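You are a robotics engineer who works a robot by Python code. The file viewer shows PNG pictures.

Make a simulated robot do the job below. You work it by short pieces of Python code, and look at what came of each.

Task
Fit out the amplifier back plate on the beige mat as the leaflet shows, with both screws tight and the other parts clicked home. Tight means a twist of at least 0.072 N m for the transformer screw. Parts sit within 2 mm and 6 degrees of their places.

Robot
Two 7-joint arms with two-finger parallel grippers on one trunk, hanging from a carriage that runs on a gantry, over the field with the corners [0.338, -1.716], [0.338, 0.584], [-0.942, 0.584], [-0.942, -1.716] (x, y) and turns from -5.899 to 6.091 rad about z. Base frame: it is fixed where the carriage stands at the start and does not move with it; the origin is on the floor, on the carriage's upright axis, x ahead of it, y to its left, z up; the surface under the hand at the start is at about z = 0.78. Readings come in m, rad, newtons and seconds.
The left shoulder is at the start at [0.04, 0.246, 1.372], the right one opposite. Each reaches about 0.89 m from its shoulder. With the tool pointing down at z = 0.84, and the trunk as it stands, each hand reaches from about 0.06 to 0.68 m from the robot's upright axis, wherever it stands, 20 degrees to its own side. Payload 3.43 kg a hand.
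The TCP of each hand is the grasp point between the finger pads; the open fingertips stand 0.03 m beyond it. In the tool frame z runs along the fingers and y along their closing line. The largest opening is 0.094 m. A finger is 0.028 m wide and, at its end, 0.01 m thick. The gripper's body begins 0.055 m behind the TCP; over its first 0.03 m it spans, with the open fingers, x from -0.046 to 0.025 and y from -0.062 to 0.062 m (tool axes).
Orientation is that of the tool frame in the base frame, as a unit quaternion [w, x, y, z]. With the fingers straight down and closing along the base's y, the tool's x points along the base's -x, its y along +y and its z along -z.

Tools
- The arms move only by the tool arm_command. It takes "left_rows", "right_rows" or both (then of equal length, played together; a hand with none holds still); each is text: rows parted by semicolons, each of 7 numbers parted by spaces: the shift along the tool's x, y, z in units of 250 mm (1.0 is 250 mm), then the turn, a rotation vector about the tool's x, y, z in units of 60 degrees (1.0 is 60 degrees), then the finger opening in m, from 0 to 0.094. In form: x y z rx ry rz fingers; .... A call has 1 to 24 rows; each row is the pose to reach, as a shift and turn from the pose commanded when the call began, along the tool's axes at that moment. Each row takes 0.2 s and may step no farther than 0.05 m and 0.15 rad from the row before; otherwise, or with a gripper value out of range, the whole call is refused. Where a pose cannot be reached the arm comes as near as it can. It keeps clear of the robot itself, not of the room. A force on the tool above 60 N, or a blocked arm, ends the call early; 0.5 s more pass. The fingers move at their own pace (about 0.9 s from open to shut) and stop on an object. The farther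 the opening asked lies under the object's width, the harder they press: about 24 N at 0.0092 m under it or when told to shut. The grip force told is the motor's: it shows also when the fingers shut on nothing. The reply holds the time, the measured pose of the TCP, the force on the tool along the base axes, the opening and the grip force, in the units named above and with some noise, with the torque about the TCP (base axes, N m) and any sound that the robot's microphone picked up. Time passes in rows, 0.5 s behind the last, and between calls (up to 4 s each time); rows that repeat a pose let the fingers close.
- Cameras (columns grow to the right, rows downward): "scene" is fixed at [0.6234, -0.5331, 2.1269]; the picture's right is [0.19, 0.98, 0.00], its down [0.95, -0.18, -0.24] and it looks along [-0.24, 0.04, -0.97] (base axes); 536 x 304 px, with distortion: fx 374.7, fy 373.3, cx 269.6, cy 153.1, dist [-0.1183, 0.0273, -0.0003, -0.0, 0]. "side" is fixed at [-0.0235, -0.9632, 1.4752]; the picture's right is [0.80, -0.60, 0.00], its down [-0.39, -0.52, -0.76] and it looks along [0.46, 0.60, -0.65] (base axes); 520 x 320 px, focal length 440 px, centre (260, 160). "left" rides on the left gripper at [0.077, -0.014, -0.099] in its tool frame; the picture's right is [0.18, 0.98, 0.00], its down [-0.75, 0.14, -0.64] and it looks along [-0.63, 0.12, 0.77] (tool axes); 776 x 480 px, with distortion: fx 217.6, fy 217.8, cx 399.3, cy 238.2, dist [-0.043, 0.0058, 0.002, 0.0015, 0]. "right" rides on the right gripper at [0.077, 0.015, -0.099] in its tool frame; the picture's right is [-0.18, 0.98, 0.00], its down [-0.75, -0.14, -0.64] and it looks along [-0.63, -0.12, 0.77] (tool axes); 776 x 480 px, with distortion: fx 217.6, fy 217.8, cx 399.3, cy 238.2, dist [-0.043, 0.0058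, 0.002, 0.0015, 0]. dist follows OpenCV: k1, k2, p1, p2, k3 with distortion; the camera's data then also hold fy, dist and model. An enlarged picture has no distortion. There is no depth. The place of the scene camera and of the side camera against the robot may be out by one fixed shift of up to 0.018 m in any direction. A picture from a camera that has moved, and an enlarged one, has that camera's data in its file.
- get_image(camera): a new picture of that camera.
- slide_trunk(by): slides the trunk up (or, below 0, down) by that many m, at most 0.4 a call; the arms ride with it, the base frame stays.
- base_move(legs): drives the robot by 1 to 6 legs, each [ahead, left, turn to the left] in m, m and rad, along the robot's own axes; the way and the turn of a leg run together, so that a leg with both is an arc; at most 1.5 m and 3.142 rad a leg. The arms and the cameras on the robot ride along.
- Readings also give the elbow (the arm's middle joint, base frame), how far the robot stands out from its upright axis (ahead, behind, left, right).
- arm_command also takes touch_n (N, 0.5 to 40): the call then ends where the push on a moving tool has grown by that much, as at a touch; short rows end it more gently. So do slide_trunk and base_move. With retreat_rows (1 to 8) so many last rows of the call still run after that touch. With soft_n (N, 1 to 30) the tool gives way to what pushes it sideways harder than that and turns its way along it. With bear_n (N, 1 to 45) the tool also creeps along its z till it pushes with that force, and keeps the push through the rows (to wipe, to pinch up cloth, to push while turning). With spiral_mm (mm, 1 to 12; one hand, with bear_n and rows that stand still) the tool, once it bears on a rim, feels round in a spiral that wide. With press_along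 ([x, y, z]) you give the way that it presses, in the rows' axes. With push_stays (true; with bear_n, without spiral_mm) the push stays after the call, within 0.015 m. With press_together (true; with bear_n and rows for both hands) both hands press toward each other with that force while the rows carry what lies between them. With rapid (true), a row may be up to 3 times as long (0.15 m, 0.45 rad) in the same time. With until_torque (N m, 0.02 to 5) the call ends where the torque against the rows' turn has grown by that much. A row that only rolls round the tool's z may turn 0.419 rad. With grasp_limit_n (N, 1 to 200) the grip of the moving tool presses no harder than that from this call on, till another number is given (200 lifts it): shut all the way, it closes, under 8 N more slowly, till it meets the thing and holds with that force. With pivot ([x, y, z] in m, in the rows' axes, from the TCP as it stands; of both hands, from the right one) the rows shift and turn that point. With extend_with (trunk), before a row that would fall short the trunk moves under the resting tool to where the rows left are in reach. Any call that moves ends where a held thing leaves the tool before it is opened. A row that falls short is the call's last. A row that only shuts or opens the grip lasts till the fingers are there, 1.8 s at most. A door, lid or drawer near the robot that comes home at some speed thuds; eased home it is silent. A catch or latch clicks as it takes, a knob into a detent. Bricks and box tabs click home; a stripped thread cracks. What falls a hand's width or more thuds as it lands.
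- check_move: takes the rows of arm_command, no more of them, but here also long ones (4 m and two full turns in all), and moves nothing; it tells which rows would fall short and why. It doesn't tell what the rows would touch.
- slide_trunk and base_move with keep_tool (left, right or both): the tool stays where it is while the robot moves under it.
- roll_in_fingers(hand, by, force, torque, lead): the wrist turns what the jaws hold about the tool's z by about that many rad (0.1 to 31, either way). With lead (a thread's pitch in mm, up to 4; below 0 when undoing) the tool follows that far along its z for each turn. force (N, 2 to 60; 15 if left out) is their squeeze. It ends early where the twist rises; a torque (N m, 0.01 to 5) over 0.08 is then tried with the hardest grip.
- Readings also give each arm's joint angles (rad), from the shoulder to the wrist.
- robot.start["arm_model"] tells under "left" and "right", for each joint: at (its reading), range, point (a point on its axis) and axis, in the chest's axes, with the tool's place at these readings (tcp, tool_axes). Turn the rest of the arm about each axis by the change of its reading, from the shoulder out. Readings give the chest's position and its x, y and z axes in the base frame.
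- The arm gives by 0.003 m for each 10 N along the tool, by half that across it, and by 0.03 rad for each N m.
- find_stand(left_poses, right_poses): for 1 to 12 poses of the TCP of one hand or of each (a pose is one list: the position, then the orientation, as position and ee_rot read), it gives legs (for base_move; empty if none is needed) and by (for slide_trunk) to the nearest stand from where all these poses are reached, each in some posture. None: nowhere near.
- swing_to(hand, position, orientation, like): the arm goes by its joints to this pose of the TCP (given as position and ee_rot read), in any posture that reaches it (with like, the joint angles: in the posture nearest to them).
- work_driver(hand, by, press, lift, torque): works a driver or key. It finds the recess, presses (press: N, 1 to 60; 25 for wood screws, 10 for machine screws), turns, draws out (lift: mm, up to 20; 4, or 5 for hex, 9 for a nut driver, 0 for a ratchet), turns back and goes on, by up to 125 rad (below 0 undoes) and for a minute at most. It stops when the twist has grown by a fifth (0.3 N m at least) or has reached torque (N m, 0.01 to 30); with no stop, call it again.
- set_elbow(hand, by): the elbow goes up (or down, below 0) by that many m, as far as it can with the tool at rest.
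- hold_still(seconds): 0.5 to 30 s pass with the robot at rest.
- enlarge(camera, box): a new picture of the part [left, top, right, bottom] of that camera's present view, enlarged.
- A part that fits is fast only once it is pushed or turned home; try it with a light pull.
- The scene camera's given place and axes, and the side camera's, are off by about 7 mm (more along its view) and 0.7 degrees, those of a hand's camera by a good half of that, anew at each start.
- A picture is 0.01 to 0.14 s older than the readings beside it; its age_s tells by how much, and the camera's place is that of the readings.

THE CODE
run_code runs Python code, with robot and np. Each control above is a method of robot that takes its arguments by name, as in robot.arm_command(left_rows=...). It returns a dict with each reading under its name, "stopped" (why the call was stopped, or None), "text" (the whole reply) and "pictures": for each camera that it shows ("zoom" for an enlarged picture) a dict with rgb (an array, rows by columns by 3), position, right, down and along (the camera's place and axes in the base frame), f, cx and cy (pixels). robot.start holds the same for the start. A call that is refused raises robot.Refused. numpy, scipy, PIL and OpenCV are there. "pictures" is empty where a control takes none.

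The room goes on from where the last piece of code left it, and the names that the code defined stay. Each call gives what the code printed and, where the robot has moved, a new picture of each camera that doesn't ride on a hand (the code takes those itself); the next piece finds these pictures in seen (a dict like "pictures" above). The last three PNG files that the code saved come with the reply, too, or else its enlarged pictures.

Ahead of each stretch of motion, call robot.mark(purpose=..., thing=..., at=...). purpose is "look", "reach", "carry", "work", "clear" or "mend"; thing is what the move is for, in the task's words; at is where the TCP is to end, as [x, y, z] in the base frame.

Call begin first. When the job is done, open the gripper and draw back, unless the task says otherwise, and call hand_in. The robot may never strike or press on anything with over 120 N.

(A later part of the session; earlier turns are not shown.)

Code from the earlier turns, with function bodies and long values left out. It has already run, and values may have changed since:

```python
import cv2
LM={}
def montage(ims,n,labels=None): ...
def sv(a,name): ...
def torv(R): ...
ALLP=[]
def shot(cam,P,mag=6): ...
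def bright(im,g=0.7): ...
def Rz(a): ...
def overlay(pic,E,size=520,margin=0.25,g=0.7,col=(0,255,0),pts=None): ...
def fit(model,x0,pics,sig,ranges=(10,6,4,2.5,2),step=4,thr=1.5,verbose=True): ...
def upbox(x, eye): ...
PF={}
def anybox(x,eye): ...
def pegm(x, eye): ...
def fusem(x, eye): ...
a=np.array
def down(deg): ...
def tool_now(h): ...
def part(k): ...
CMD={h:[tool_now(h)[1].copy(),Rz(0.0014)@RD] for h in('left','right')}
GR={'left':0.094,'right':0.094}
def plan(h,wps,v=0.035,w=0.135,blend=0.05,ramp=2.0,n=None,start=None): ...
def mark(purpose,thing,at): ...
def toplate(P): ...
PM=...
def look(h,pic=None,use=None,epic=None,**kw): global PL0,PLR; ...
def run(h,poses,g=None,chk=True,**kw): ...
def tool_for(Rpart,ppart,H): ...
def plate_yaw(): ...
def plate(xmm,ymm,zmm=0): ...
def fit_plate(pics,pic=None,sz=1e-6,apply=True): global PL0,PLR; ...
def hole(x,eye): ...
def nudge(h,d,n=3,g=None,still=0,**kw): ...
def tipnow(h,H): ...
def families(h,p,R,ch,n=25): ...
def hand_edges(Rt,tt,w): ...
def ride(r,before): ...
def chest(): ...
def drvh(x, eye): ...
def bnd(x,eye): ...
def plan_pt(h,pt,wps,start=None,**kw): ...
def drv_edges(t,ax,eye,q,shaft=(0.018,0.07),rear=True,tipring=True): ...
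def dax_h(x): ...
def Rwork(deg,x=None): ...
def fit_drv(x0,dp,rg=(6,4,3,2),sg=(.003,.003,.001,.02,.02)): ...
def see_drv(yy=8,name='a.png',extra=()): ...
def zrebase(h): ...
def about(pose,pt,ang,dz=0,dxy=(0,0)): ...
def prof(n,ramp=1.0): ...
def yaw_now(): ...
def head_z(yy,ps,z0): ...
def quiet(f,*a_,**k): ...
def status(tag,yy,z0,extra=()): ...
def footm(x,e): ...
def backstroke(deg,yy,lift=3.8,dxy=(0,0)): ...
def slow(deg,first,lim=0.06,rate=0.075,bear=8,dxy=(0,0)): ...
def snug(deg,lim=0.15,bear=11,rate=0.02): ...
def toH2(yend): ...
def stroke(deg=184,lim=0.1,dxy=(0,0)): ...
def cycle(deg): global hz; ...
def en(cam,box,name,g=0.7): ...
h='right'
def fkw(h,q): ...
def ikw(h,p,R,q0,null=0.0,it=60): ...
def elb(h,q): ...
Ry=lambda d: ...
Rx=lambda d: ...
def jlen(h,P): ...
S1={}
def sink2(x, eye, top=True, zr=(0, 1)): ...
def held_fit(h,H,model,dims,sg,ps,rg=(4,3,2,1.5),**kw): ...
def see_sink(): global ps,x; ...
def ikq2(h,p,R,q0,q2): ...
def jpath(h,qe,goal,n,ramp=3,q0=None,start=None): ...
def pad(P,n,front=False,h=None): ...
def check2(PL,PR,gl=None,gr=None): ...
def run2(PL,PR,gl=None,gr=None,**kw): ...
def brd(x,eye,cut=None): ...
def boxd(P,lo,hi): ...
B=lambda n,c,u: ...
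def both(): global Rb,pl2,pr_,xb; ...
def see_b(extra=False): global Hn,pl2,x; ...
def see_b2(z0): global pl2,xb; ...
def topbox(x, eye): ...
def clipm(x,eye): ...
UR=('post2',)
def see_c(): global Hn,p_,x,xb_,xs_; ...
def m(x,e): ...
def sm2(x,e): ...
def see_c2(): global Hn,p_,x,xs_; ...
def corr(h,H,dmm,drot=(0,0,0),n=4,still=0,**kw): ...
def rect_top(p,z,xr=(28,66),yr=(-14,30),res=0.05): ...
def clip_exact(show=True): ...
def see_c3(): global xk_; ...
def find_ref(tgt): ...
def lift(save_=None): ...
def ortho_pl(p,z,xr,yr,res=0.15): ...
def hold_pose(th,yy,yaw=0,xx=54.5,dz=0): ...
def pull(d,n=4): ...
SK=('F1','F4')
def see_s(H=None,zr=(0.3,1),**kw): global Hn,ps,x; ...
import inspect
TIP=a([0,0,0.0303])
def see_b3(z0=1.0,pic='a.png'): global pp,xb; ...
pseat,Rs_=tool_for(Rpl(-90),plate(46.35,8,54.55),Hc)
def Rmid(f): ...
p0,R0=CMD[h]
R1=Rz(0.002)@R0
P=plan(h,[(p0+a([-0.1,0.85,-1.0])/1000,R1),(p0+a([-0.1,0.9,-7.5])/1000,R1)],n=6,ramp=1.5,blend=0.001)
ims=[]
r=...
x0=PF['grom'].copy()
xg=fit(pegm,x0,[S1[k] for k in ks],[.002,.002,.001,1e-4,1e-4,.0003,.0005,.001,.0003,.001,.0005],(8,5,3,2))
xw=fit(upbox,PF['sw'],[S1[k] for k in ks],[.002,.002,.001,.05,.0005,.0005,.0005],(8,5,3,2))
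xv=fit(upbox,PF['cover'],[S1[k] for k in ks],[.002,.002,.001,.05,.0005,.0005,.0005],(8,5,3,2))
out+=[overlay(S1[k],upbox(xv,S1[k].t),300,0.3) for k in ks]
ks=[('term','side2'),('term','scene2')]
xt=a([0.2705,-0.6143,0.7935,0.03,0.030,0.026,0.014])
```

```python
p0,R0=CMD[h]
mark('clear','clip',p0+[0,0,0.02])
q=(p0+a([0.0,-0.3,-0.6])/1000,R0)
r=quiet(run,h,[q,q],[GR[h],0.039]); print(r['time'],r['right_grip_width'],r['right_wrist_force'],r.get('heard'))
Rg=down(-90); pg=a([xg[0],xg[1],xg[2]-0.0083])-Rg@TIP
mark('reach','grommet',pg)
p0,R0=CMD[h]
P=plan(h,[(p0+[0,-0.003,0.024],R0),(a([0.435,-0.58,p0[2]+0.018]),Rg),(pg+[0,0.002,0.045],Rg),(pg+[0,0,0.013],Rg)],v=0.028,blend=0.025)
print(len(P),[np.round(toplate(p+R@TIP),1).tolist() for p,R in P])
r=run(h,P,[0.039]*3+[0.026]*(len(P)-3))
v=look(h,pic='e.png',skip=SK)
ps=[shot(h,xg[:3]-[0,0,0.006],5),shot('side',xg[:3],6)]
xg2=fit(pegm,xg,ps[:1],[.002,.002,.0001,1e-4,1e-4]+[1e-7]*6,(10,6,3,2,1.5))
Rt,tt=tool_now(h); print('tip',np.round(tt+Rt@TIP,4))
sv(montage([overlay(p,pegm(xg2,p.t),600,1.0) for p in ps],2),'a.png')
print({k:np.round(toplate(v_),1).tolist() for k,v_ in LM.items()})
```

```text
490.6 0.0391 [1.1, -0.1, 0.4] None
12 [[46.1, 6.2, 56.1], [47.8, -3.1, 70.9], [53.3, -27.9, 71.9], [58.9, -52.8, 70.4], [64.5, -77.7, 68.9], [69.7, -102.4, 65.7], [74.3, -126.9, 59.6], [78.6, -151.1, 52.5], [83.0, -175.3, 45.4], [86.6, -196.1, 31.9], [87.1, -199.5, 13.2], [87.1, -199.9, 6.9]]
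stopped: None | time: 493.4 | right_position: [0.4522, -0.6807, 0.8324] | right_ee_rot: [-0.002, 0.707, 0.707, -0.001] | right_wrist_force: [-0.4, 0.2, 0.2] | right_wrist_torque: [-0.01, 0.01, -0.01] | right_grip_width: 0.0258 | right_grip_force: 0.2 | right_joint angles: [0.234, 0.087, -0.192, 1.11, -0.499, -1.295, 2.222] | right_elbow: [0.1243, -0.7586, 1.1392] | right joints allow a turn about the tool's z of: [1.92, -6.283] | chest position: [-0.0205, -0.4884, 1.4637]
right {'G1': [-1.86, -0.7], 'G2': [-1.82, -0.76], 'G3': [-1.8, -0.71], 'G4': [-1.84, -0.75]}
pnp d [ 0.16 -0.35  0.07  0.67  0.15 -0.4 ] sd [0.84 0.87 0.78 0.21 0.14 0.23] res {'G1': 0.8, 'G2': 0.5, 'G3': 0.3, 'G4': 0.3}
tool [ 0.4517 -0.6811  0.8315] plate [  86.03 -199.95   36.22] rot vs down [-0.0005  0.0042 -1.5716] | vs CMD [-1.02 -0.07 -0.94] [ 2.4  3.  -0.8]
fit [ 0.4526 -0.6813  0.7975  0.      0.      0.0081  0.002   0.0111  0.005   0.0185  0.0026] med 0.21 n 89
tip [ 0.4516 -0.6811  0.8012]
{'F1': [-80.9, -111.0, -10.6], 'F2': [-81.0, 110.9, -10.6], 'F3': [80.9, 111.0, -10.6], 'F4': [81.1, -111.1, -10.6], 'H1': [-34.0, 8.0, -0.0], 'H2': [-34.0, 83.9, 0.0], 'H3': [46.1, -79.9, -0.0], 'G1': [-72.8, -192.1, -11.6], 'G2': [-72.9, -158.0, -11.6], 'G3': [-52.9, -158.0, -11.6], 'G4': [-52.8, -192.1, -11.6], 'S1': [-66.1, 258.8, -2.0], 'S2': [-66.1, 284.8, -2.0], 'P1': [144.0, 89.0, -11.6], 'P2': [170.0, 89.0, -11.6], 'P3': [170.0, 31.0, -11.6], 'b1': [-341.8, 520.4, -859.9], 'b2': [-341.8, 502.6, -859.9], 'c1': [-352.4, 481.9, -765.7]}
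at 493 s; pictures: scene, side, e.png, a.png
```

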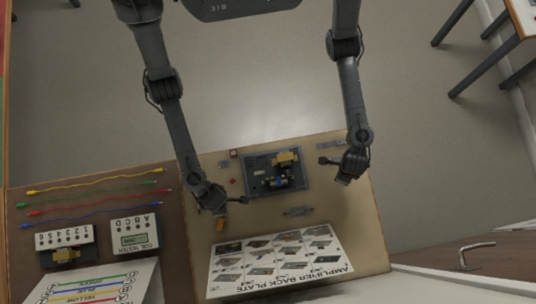

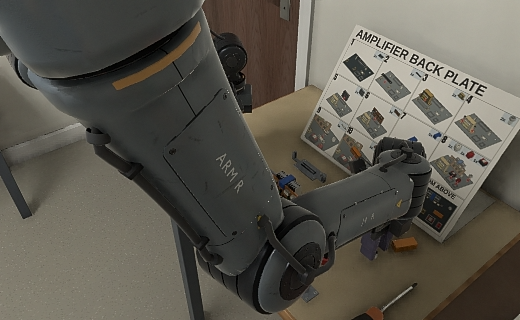

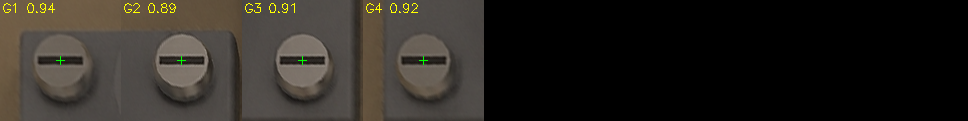

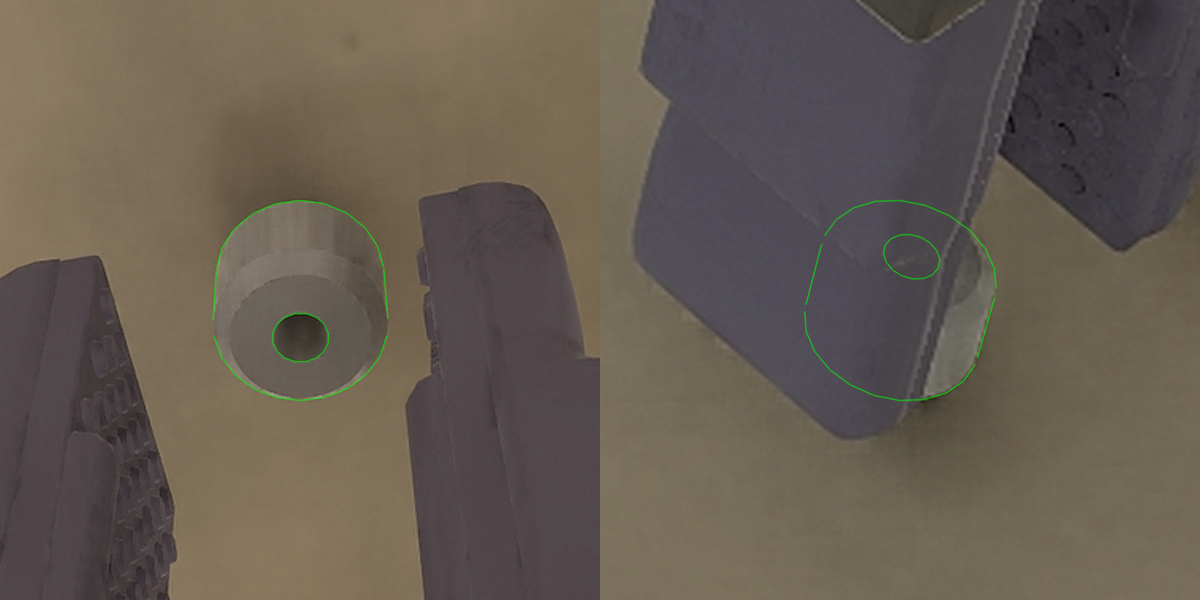

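```python
r=quiet(nudge,h,[0.55,-0.1,-12.6],n=4); print(r['stopped'],r['right_wrist_force'])
v=look(h,skip=SK)
ps=[shot(h,xg[:3]-[0,0,0.006],5)]
xg2=fit(pegm,xg,ps[:1],[.002,.002,.0001,1e-4,1e-4]+[1e-7]*6,(10,6,3,2,1.5))
Rt,tt=tool_now(h); t=tt+Rt@TIP; print('tip',np.round(t,4))
if abs(t[0]-xg2[0])<0.0007 and abs(t[2]-0.7892)<0.0009:
    r=quiet(run,h,[tuple(CMD[h])],0.0); print(r['time'],r['right_grip_width'],r['right_grip_force'],r['right_wrist_force'])
    v=look(h,skip=SK); ps.append(shot(h,xg[:3]-[0,0,0.006],5))
    xg3=fit(pegm,xg2,ps[1:],[.002,.002,.0001,.02,.02]+[1e-7]*6,(6,3,2,1.5))
    Rt,tt=tool_now(h); print('tip',np.round(tt+Rt@TIP,4))
    sv(montage([overlay(ps[0],pegm(xg2,ps[0].t),600,0.6),overlay(ps[1],pegm(xg3,ps[1].t),600,0.6)],2),'a.png')
else: sv(overlay(ps[0],pegm(xg2,ps[0].t),600,0.6),'a.png')
```

```text
None [0.4, 0.3, 0.4]
right {'G1': [-0.32, 1.32], 'G2': [-0.29, 1.12], 'G3': [-0.36, 1.13], 'G4': [-0.48, 1.21]}
pnp d [ 0.17 -0.08  0.63  0.4  -0.56 -0.17] sd [0.83 0.84 0.84 0.2  0.14 0.21] res {'G1': 0.6, 'G2': 0.2, 'G3': 0.4, 'G4': 0.9}
tool [ 0.4538 -0.6807  0.8203] plate [  88.13 -199.5    24.98] rot vs down [ 0.0015  0.0022 -1.5728] | vs CMD [0.53 0.48 0.42] [ 2.4  0.4 -2. ]
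fit [ 0.4528 -0.6815  0.7975  0.      0.      0.0081  0.002   0.0111  0.005   0.0185  0.0026] med 0.25 n 94
tip [ 0.4538 -0.6806  0.79  ]
at 495 s; pictures: scene, side, a.png
```

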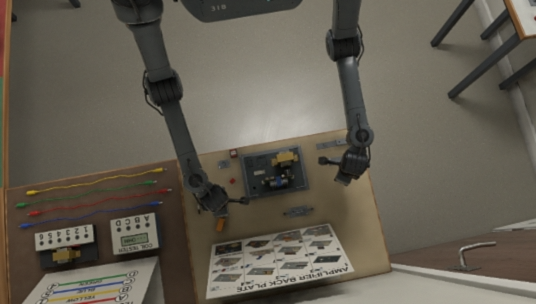

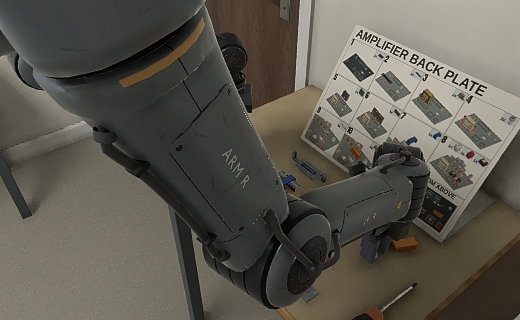

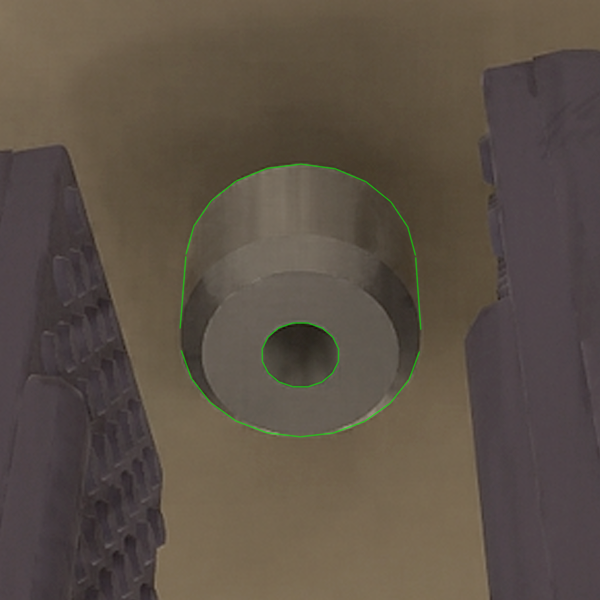

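```python
p0,R0=CMD[h]; q=(p0+a([-0.55,-0.4,-0.9])/1000,R0)
r=quiet(run,h,[q,q],[GR[h],0.0]); print(r['time'],r['right_grip_width'],r['right_grip_force'],r['right_wrist_force'])
v=look(h,skip=SK); ps=[shot(h,xg[:3]-[0,0,0.006],5),shot('side',xg[:3],6)]
xg3=fit(pegm,xg2,ps[:1],[.002,.002,.0001,.02,.02]+[1e-7]*6,(6,3,2,1.5))
xg4=fit(pegm,xg2,ps[:1],[.002,.002,.0001,.002,.002]+[1e-7]*6,(6,3,2,1.5))
Rt,tt=tool_now(h); print('tip',np.round(tt+Rt@TIP,4))
sv(montage([overlay(p,pegm(xg3,p.t),600,0.6) for p in ps],2),'a.png')
```

```text
495.4 0.0144 23.7 [-0.5, -1.0, 0.0]
right {'G1': [-0.23, 1.51], 'G2': [-0.18, 1.27], 'G3': [-0.21, 1.25], 'G4': [-0.31, 1.43]}
pnp d [ 0.12 -0.45  0.94  1.09 -0.64 -0.36] sd [0.83 0.88 0.92 0.21 0.15 0.22] res {'G1': 1.1, 'G2': 0.2, 'G3': 0.9, 'G4': 0.3}
tool [ 0.4525 -0.6814  0.819 ] plate [  86.85 -200.17   23.65] rot vs down [ 0.0004  0.0034 -1.5733] | vs CMD [-0.2   0.21 -0.01] [ 2.4  1.9 -2.5]
fit [ 0.4524 -0.682   0.7975  0.0081  0.0065  0.0081  0.002   0.0111  0.005   0.0185  0.0026] med 0.23 n 76
fit [ 0.4523 -0.682   0.7975  0.0004  0.      0.0081  0.002   0.0111  0.005   0.0185  0.0026] med 0.3 n 75
tip [ 0.4525 -0.6813  0.7887]
at 495 s; pictures: scene, side, a.png
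```

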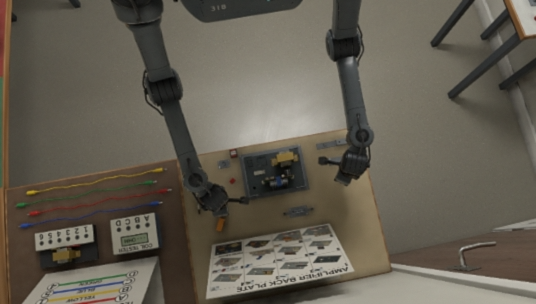

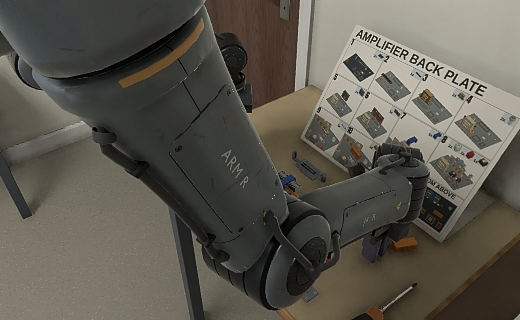

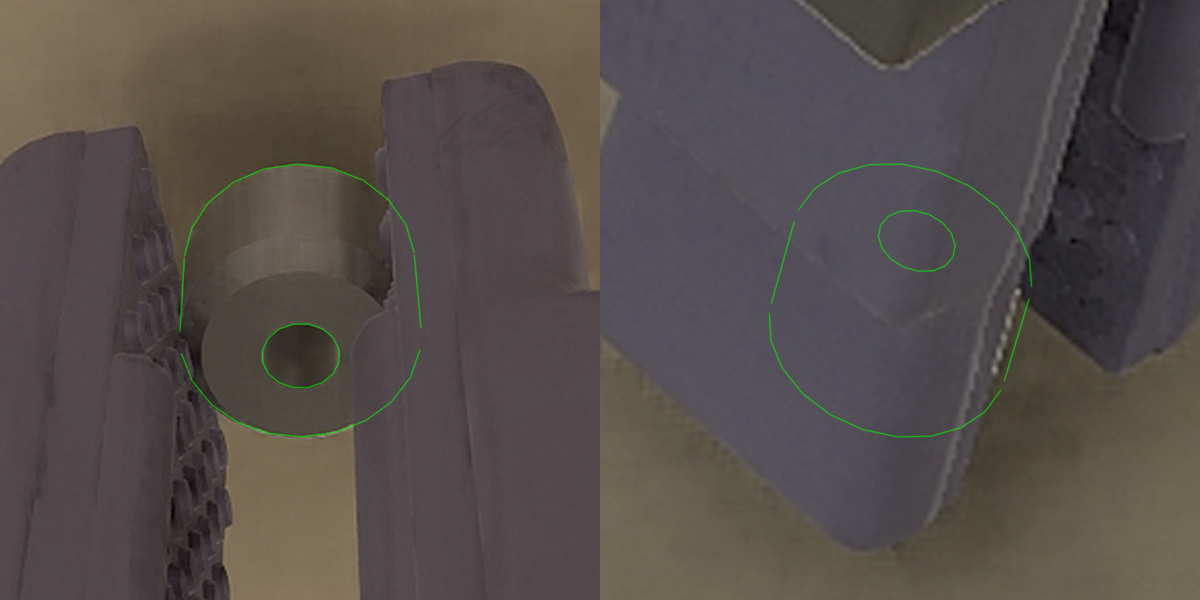

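```python
Hg=(Rt.T@np.eye(3),Rt.T@(xg4[:3]-tt)); print(Hg[1])
pseat,Rs_=tool_for(np.eye(3),plate(46,-80,11),Hg)
mark('carry','grommet',pseat)
p0,R0=CMD[h]
P=plan(h,[(p0+[0,0.004,0.038],R0),(pseat+[0,-0.004,0.032],Rs_),(pseat+[0,0,0.0135],Rs_)],v=0.025,blend=0.025,ramp=2.5)
print(len(P),[np.round(toplate(p+R@Hg[1]),1).tolist() for p,R in P])
r=run(h,P)
def see_g(use=('gh','fh','ssock','tsock'),pic='a.png'):
    global xg5,ps,hole
    v=quiet(look,h,use=use,skip=SK,epic='e.png'); Rt,tt=tool_now(h); c=tt+Rt@Hg[1]; ez=Rt@Hg[0][:,2]
    ps=[shot(h,c-[0,0,0.012],5),shot('side',c-[0,0,0.012],6)]
    x0=xg4.copy(); x0[:3]=c; x0[3:5]=[-ez[1],ez[0]]; x0[9]=0.018
    xg5=fit(pegm,x0,ps[:1],[.001,.001,.00005,.002,.002]+[1e-7]*6,(4,3,2,1.5),verbose=False)
    print('in hand d',np.round(Rt.T@(xg5[:3]-c)*1000,2),'top',np.round(toplate(xg5[:3]),2),'stem end',np.round(toplate(xg5[:3]-ez*0.018),2),'tip',np.round(tipnow(h,TIP),2),'vs CMD',np.round((tt-CMD[h][0])*1000,2),np.round(torv(Rt@CMD[h][1].T)*1000,1))
    sv(montage([overlay(p,pegm(xg5,p.t)+PM['gh'][1](p.t),600,0.4) for p in ps],2),pic)
see_g(use=('fh','ssock','tsock'))
```

```text
[-0.0007 -0.0002  0.0215]
10 [[86.9, -200.6, 6.6], [86.9, -199.2, 19.8], [84.0, -189.4, 37.1], [76.8, -169.1, 40.9], [69.3, -148.3, 41.4], [61.7, -127.5, 41.9], [54.2, -106.7, 42.4], [47.4, -87.1, 39.6], [46.0, -80.9, 28.8], [46.0, -80.0, 24.5]]
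stopped: None | time: 497.7 | right_position: [0.4118, -0.5592, 0.8422] | right_ee_rot: [-0.002, 0.707, 0.707, -0.001] | right_wrist_force: [-0.4, -0.1, 0.7] | right_wrist_torque: [0.02, 0.01, 0.01] | right_grip_width: 0.0144 | right_grip_force: 23.7 | right_joint angles: [0.183, -0.003, -0.436, 1.201, -0.375, -1.358, 2.368] | right_elbow: [0.1078, -0.7212, 1.1389] | right joints allow a turn about the tool's z of: [1.396, -6.283] | chest position: [-0.0194, -0.488, 1.4642]
in hand d [ 0.03 -0.06 -0.  ] top [ 44.64 -78.41  25.33] stem end [ 44.61 -78.42   7.33] tip [ 44.82 -77.75  16.49] vs CMD [-1.28  1.57  0.83] [-0.2  1.3  4.2]
at 498 s; pictures: scene, side, e.png, a.png
```

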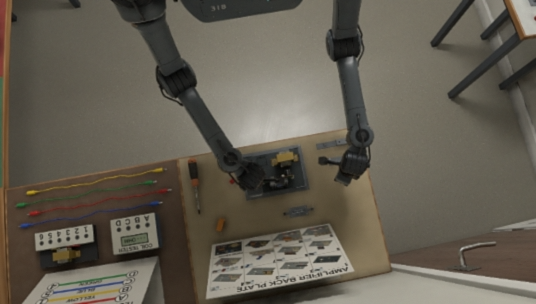

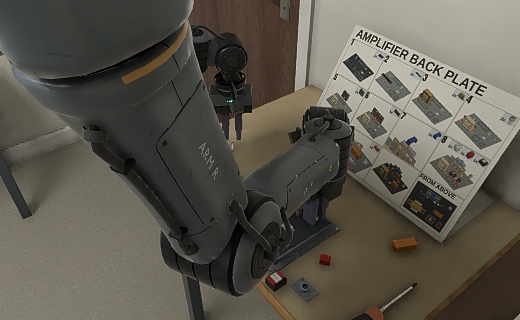

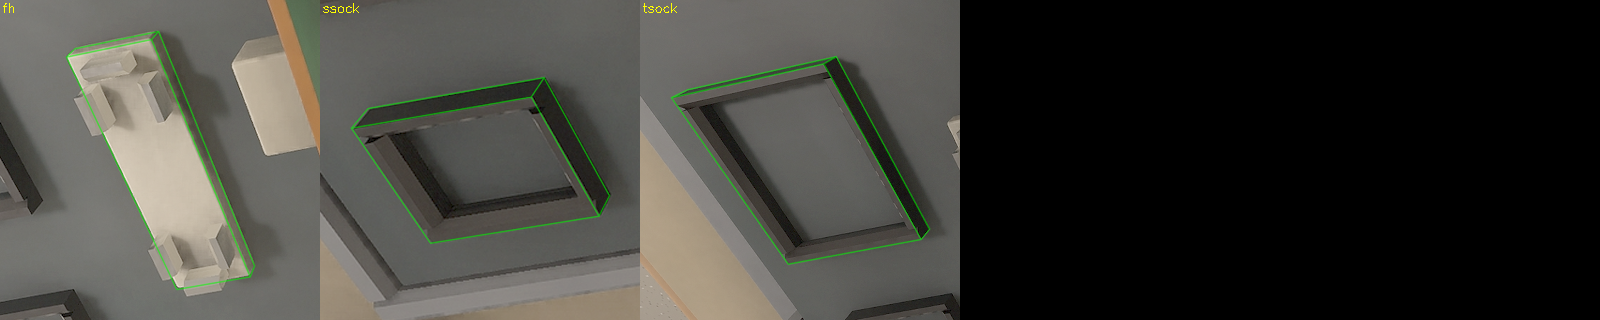

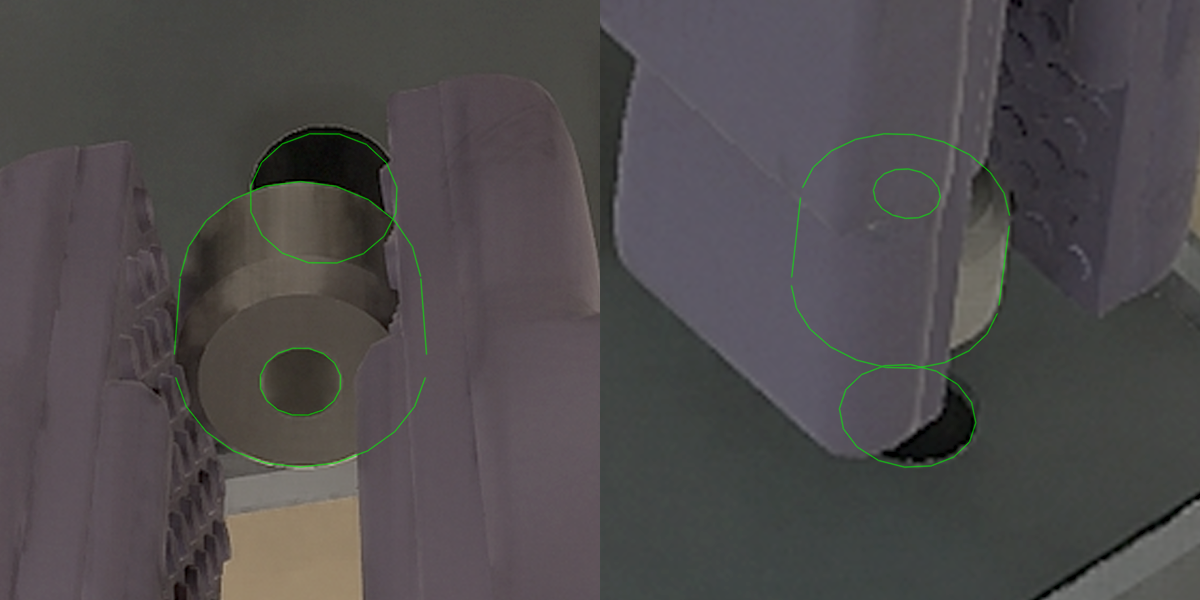

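```python
Hh=plate(46,-80,0); cand=[]
for i,p in enumerate(ALLP):
    try:
        u=p.proj(Hh[None])[0]; H_,W_=p.rgb.shape[:2]
        if abs(u[0]-W_/2)<60 and abs(u[1]-H_/2)<60 and (Hh-p.t)@p.R[:,2]>0: cand.append(i)
    except Exception as e: pass
print(len(ALLP),[(i,np.round(toplate(ALLP[i].t)).tolist()) for i in cand][-24:])
def rect(p,c,half=9,res=30,z=0):
    xs=np.arange(-half*res,half*res)/res; X,Y=np.meshgrid(xs,-xs)
    P_=plate(0,0)+np.stack([X+c[0],Y+c[1],np.full_like(X,z)],-1).reshape(-1,3)@Rz(plate_yaw()).T/1000
    uv=p.proj(P_).reshape(X.shape+(2,)).astype(np.float32); return cv2.remap(p.rgb,uv[...,0],uv[...,1],cv2.INTER_CUBIC)
out=[]
for i in cand[-12:]:
    im=bright(rect(ALLP[i],(46,-80),8,25),0.55); 
    for th in np.arange(0,360,15): cv2.circle(im,(int(round(200+25*5.35*np.cos(np.radians(th)))),int(round(200+25*5.35*np.sin(np.radians(th))))),1,(0,255,0),-1)
    out.append(im)
sv(montage(out,4,[str(np.round(toplate(ALLP[i].t)).tolist()) for i in cand[-12:]]),'a.png')
```

```text
823 [(623, [39.0, -73.0, 182.0]), (631, [37.0, -73.0, 184.0]), (638, [39.0, -73.0, 182.0]), (649, [39.0, -73.0, 188.0]), (661, [19.0, -120.0, 188.0]), (666, [18.0, -121.0, 177.0]), (671, [18.0, -120.0, 182.0]), (676, [134.0, -7.0, 189.0]), (691, [-26.0, 24.0, 233.0]), (699, [-26.0, 23.0, 233.0]), (705, [-26.0, 23.0, 233.0]), (711, [-30.0, 23.0, 186.0]), (719, [-30.0, 23.0, 186.0]), (727, [-28.0, 24.0, 175.0]), (735, [-28.0, 23.0, 174.0]), (743, [-29.0, 24.0, 168.0]), (751, [-28.0, 24.0, 169.0]), (758, [18.0, -119.0, 190.0]), (764, [19.0, -119.0, 180.0]), (770, [19.0, -119.0, 194.0]), (776, [19.0, -119.0, 179.0]), (782, [18.0, -119.0, 179.0]), (821, [60.0, 2.0, 147.0]), (822, [-394.0, -481.0, 672.0])]
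at 498 s; pictures: a.png
```

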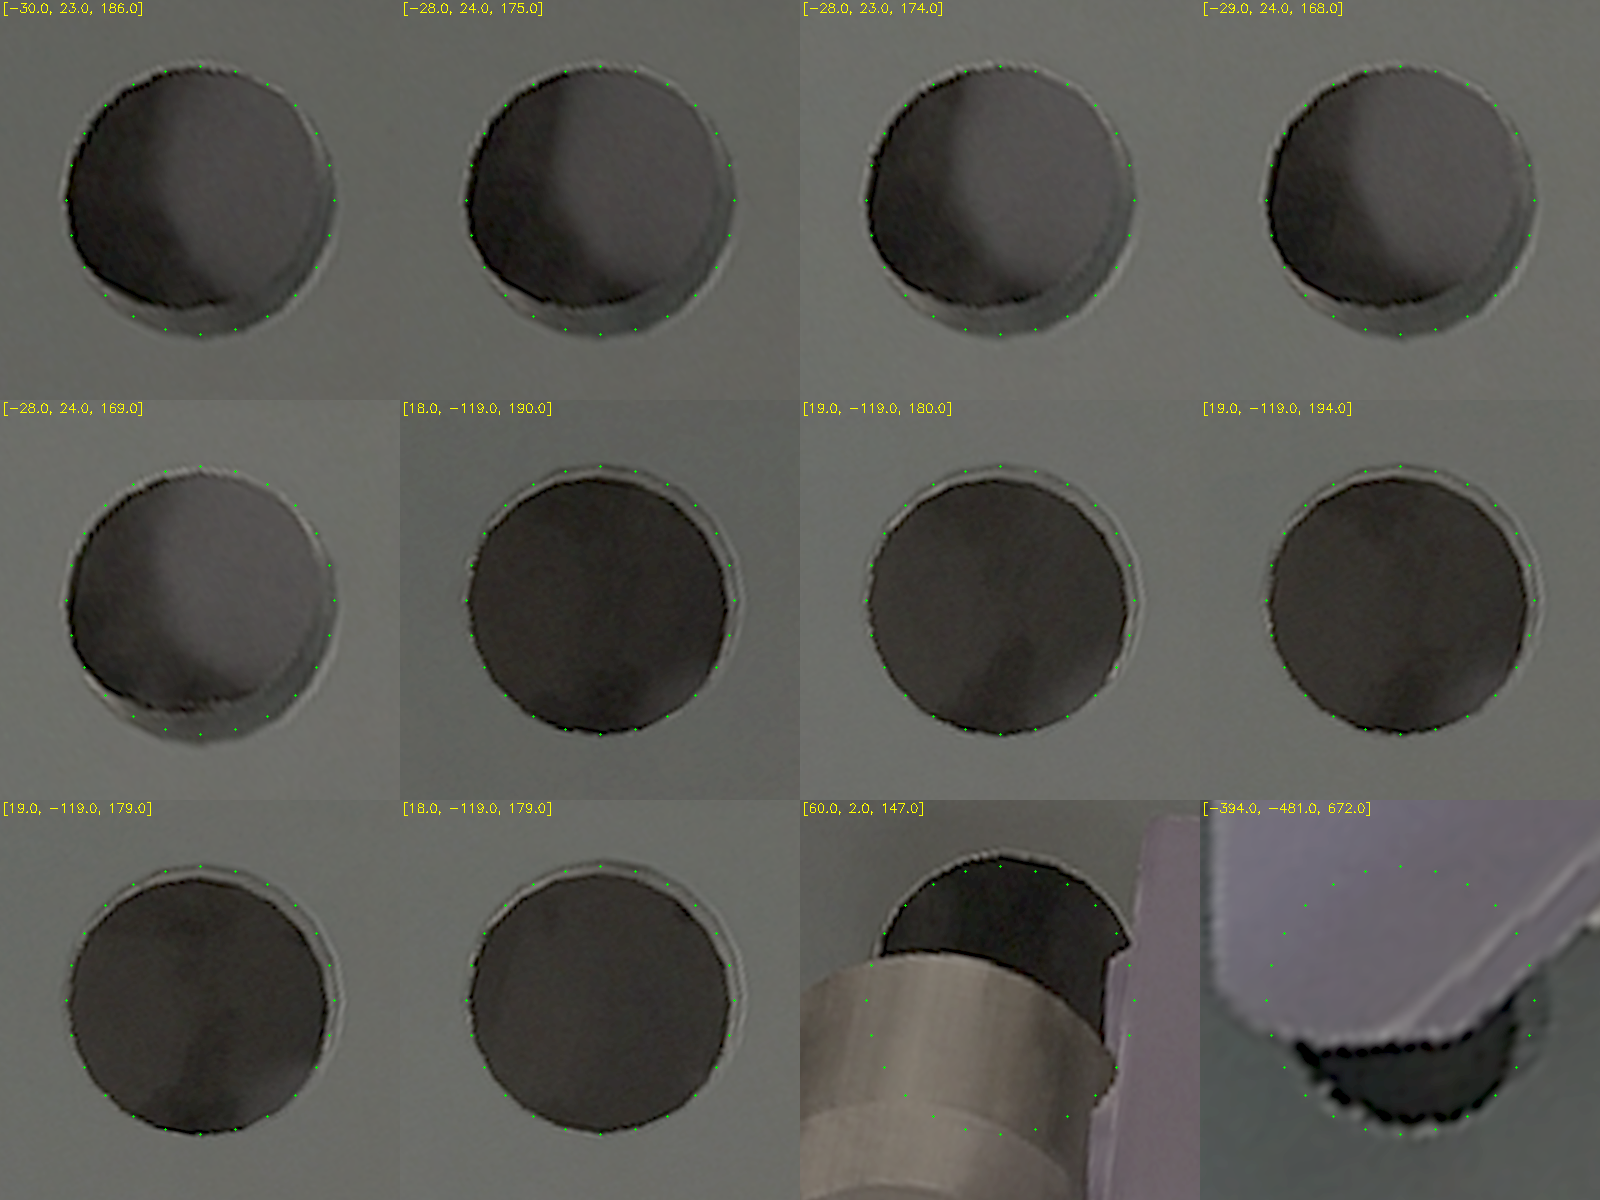

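```python
v=look(h,skip=SK,pic='e.png')
pics={k:shot(h,plate(*PM[k][0]),5) for k in('fh','ssock','tsock')}
fit_plate(pics,apply=True)
def hole_fit(p):
    def m(x,e):
        th=np.radians(np.arange(30,160,12.)); P_=[a(x[:3])+0.00545*a([np.cos(t),np.sin(t),0]) for t in th]; return list(zip(P_[:-1],P_[1:]))
    x=fit(m,plate(46,-80,0),[p],[.001,.001,1e-7],(8,5,3,2),verbose=False); print('hole seen at',np.round(toplate(x),2)); return x
see_g(use=('fh','ssock','tsock')); xh=hole_fit(ps[0])
```

```text
right {'G1': [-1.65, -0.51], 'G2': [-1.55, -0.36], 'G3': [-1.49, -0.35]}
pnp d [ 0.25 -0.26  0.23  0.28 -0.01 -0.35] sd [0.87 0.88 0.84 0.23 0.29 0.29] res {'G1': 0.5, 'G2': 0.1, 'G3': 0.2}
tool [ 0.4111 -0.5593  0.8418] plate [ 45.38 -78.1   46.49] rot vs down [-0.0029  0.0047 -1.5719] | vs CMD [-0.82  1.28  0.52] [-1.2  2.9  1.5]
plate moved by [ 0.47  0.07  3.13 -0.  ]
PD [0.41 0.12 2.47]
in hand d [ 0.04 -0.06 -0.  ] top [ 44.4  -78.91  25.16] stem end [ 44.35 -78.92   7.16] tip [ 44.57 -78.26  16.32] vs CMD [-0.77  1.28  0.65] [-0.7  2.7  1.3]
hole seen at [ 45.96 -80.11   0.  ]
at 498 s; pictures: e.png, a.png
```

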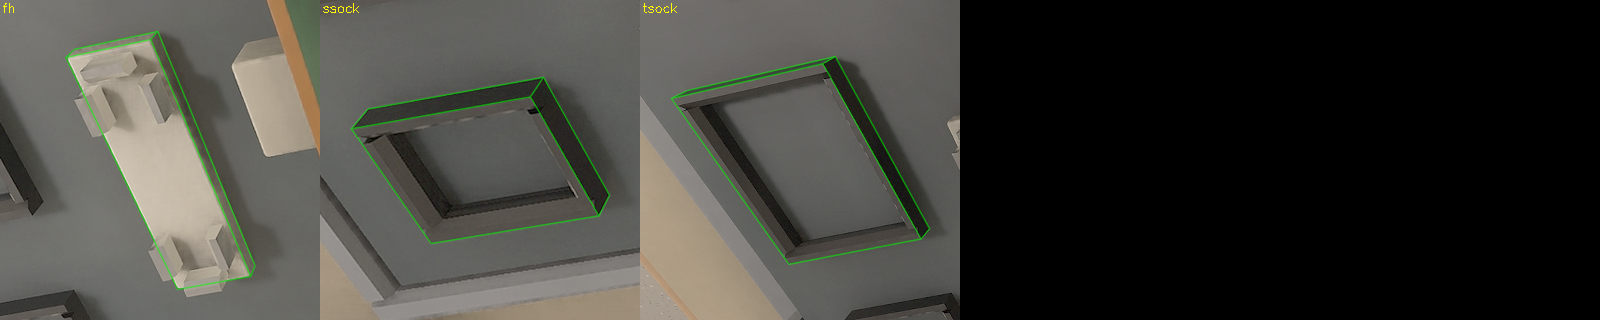

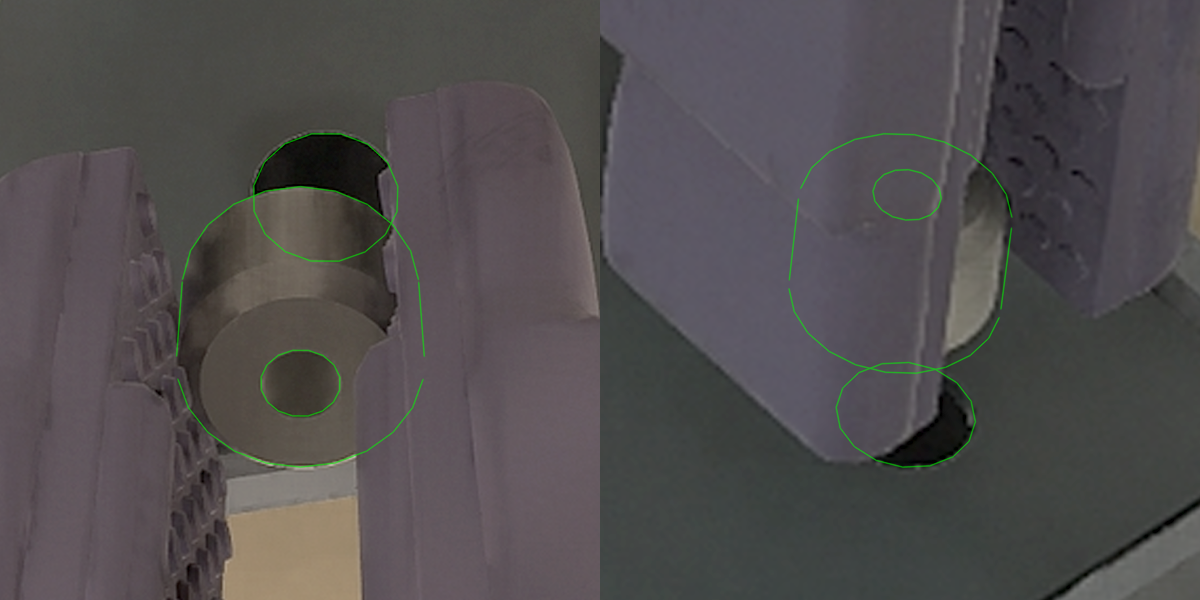

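```python
r=quiet(nudge,h,[0.5,-0.25,-5.6],n=3); print(r['stopped'],r['right_wrist_force'])
see_g(use=('fh','ssock','tsock')); xh=hole_fit(ps[0])
```

```text
None [0.7, 0.4, 0.7]
in hand d [-0.02 -0.1  -0.01] top [ 46.02 -79.67  19.34] stem end [ 46.01 -79.66   1.34] tip [ 46.26 -78.95  10.49] vs CMD [0.37 0.81 0.43] [ 0.4  0.8 -0. ]
hole seen at [ 46.02 -80.2    0.  ]
at 499 s; pictures: scene, side, e.png, a.png
```

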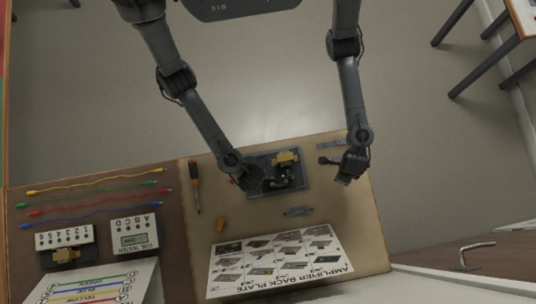

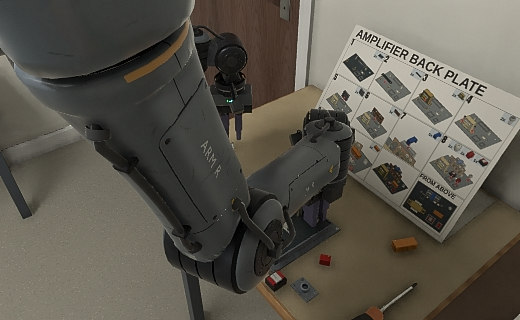

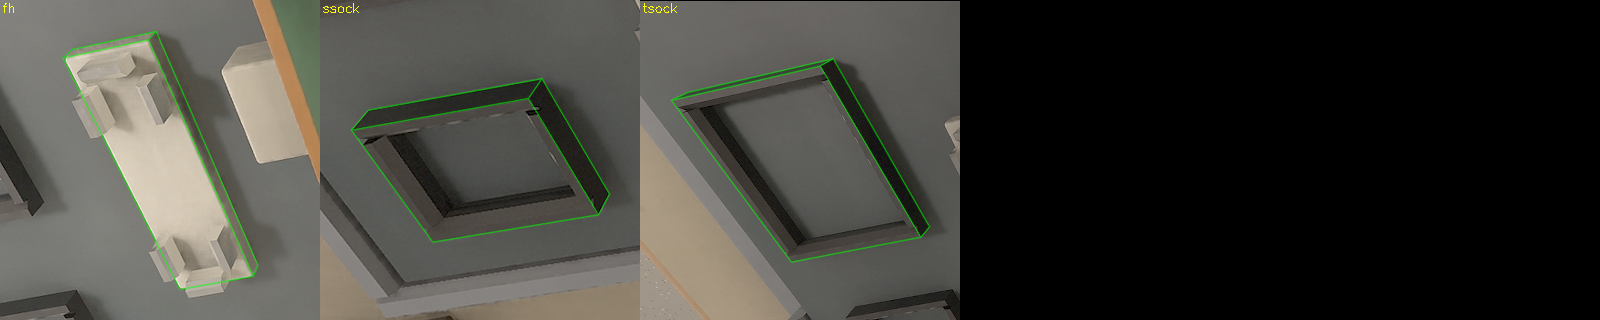

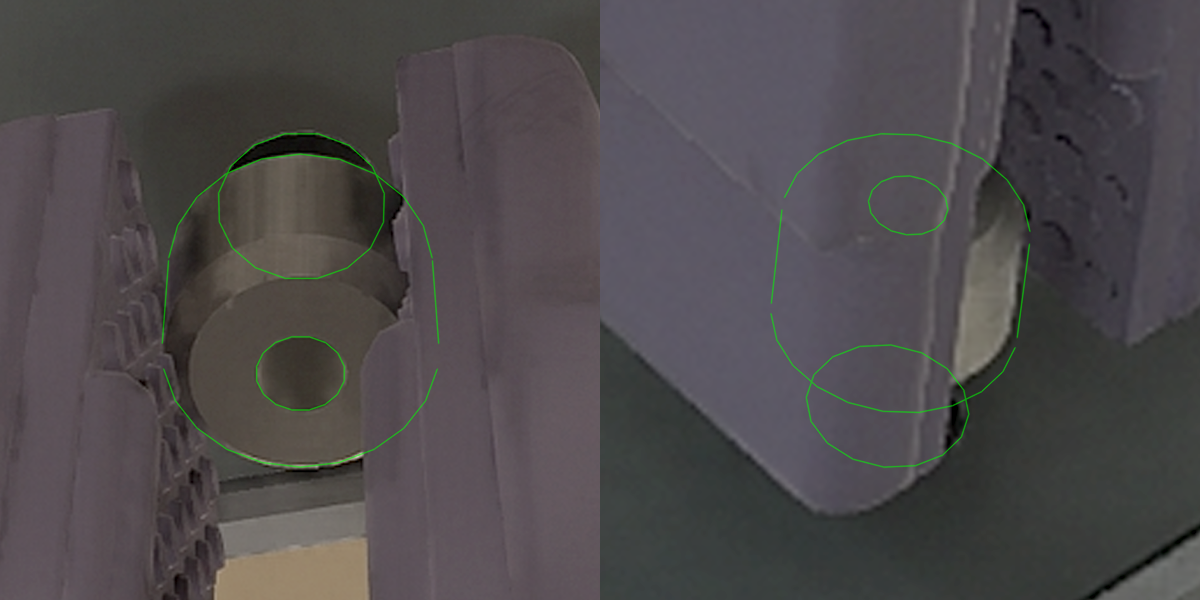

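```python
mark('work','grommet',pseat)
p0,R0=CMD[h]
P=plan(h,[(p0+a([0,-0.25,-1.0])/1000,R0),(p0+a([0,-0.25,-12.5])/1000,R0)],n=8,ramp=1.5,blend=0.001)
r=run(h,P,touch_n=14)
see_g(use=('fh','ssock','tsock'))
```

```text
stopped: None | time: 500.4 | right_position: [0.4113, -0.5606, 0.8284] | right_ee_rot: [-0.002, 0.706, 0.708, -0.001] | right_wrist_force: [-4.5, -1.2, 13.7] | right_wrist_torque: [-0.01, 0.1, 0.04] | right_grip_width: 0.0144 | right_grip_force: 24.4 | right_joint angles: [0.204, -0.002, -0.454, 1.136, -0.353, -1.307, 2.354] | right_elbow: [0.1129, -0.7198, 1.1381] | right joints allow a turn about the tool's z of: [1.396, -6.283] | chest position: [-0.0195, -0.4882, 1.4644] | heard: snap
in hand d [-0.01 -0.12 -0.01] top [ 45.68 -80.78  10.1 ] stem end [ 45.66 -80.8   -7.9 ] tip [ 45.93 -80.09   1.25] vs CMD [ 0.06 -0.04  3.69] [-0.9  1.6  3. ]
at 500 s; pictures: scene, side, e.png, a.png
```

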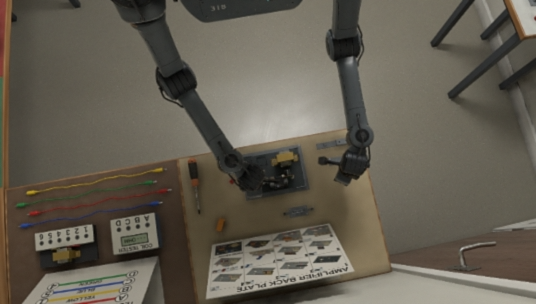

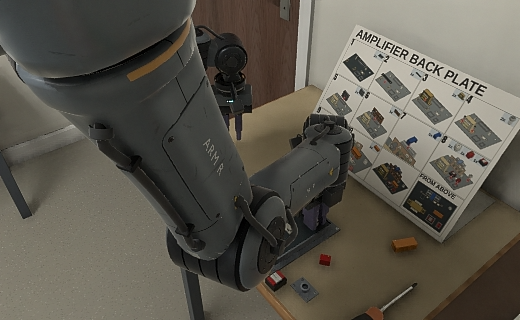

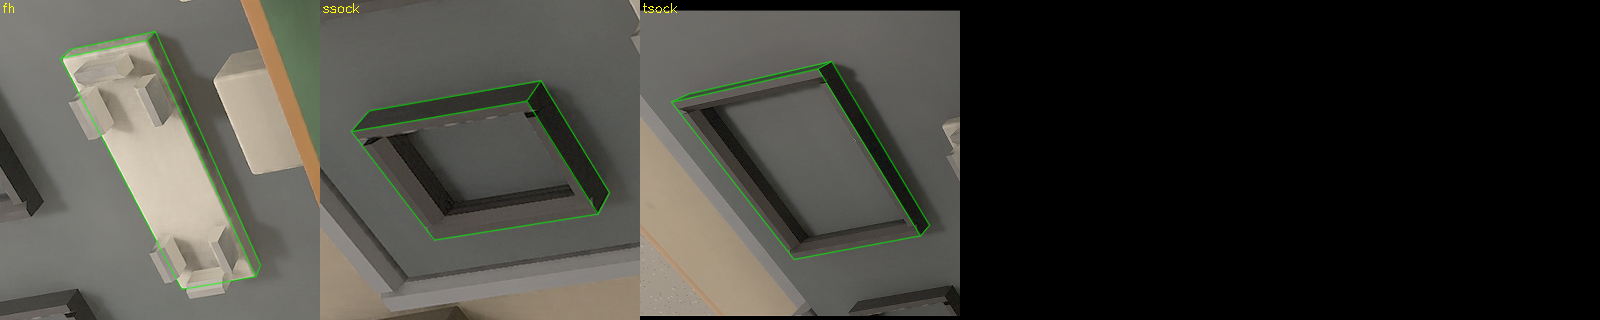

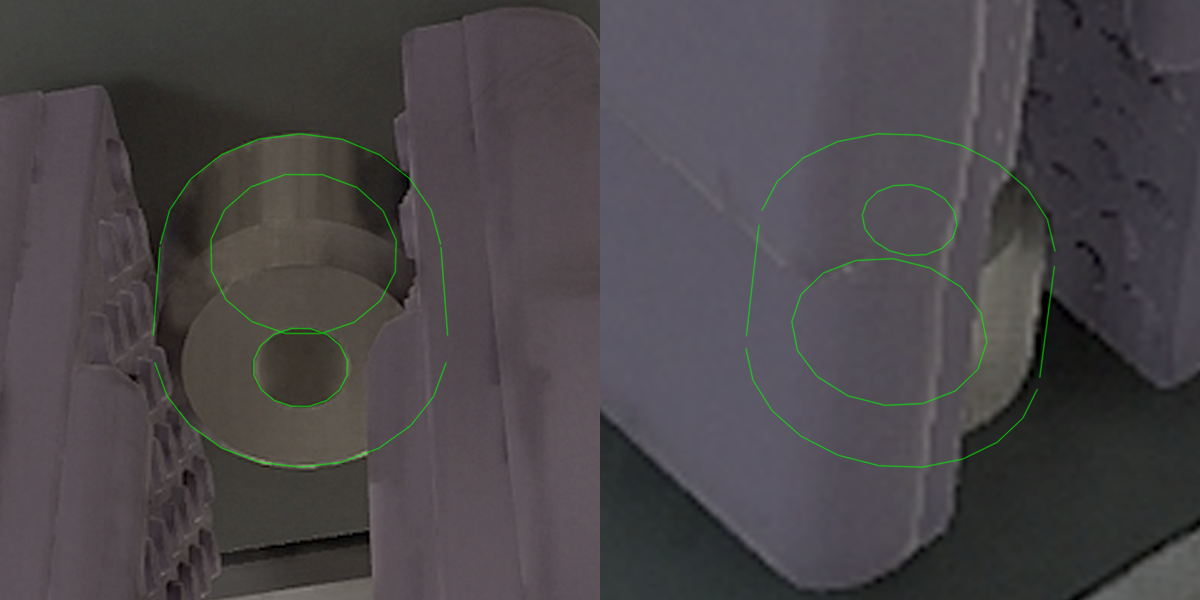

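```python
Rt,tt=tool_now(h); d=(tt-CMD[h][0])*1000
r=quiet(nudge,h,[-0.2,0,d[2]+0.9],n=3,still=2); print(r['time'],r['stopped'],r.get('heard'),r['right_mean force'],r['right_wrist_torque'])
see_g(use=('fh','ssock','tsock'))
```

```text
501.5 None None [-0.35, 0.66, -1.55] [0.02, -0.01, 0.09]
in hand d [-0.05 -0.1  -0.01] top [ 45.64 -80.84  10.09] stem end [ 45.6  -80.84  -7.91] tip [ 45.86 -80.09   1.24] vs CMD [ 0.22 -0.07 -0.91] [0.1 2.7 3.7]
at 502 s; pictures: scene, side, e.png, a.png
```

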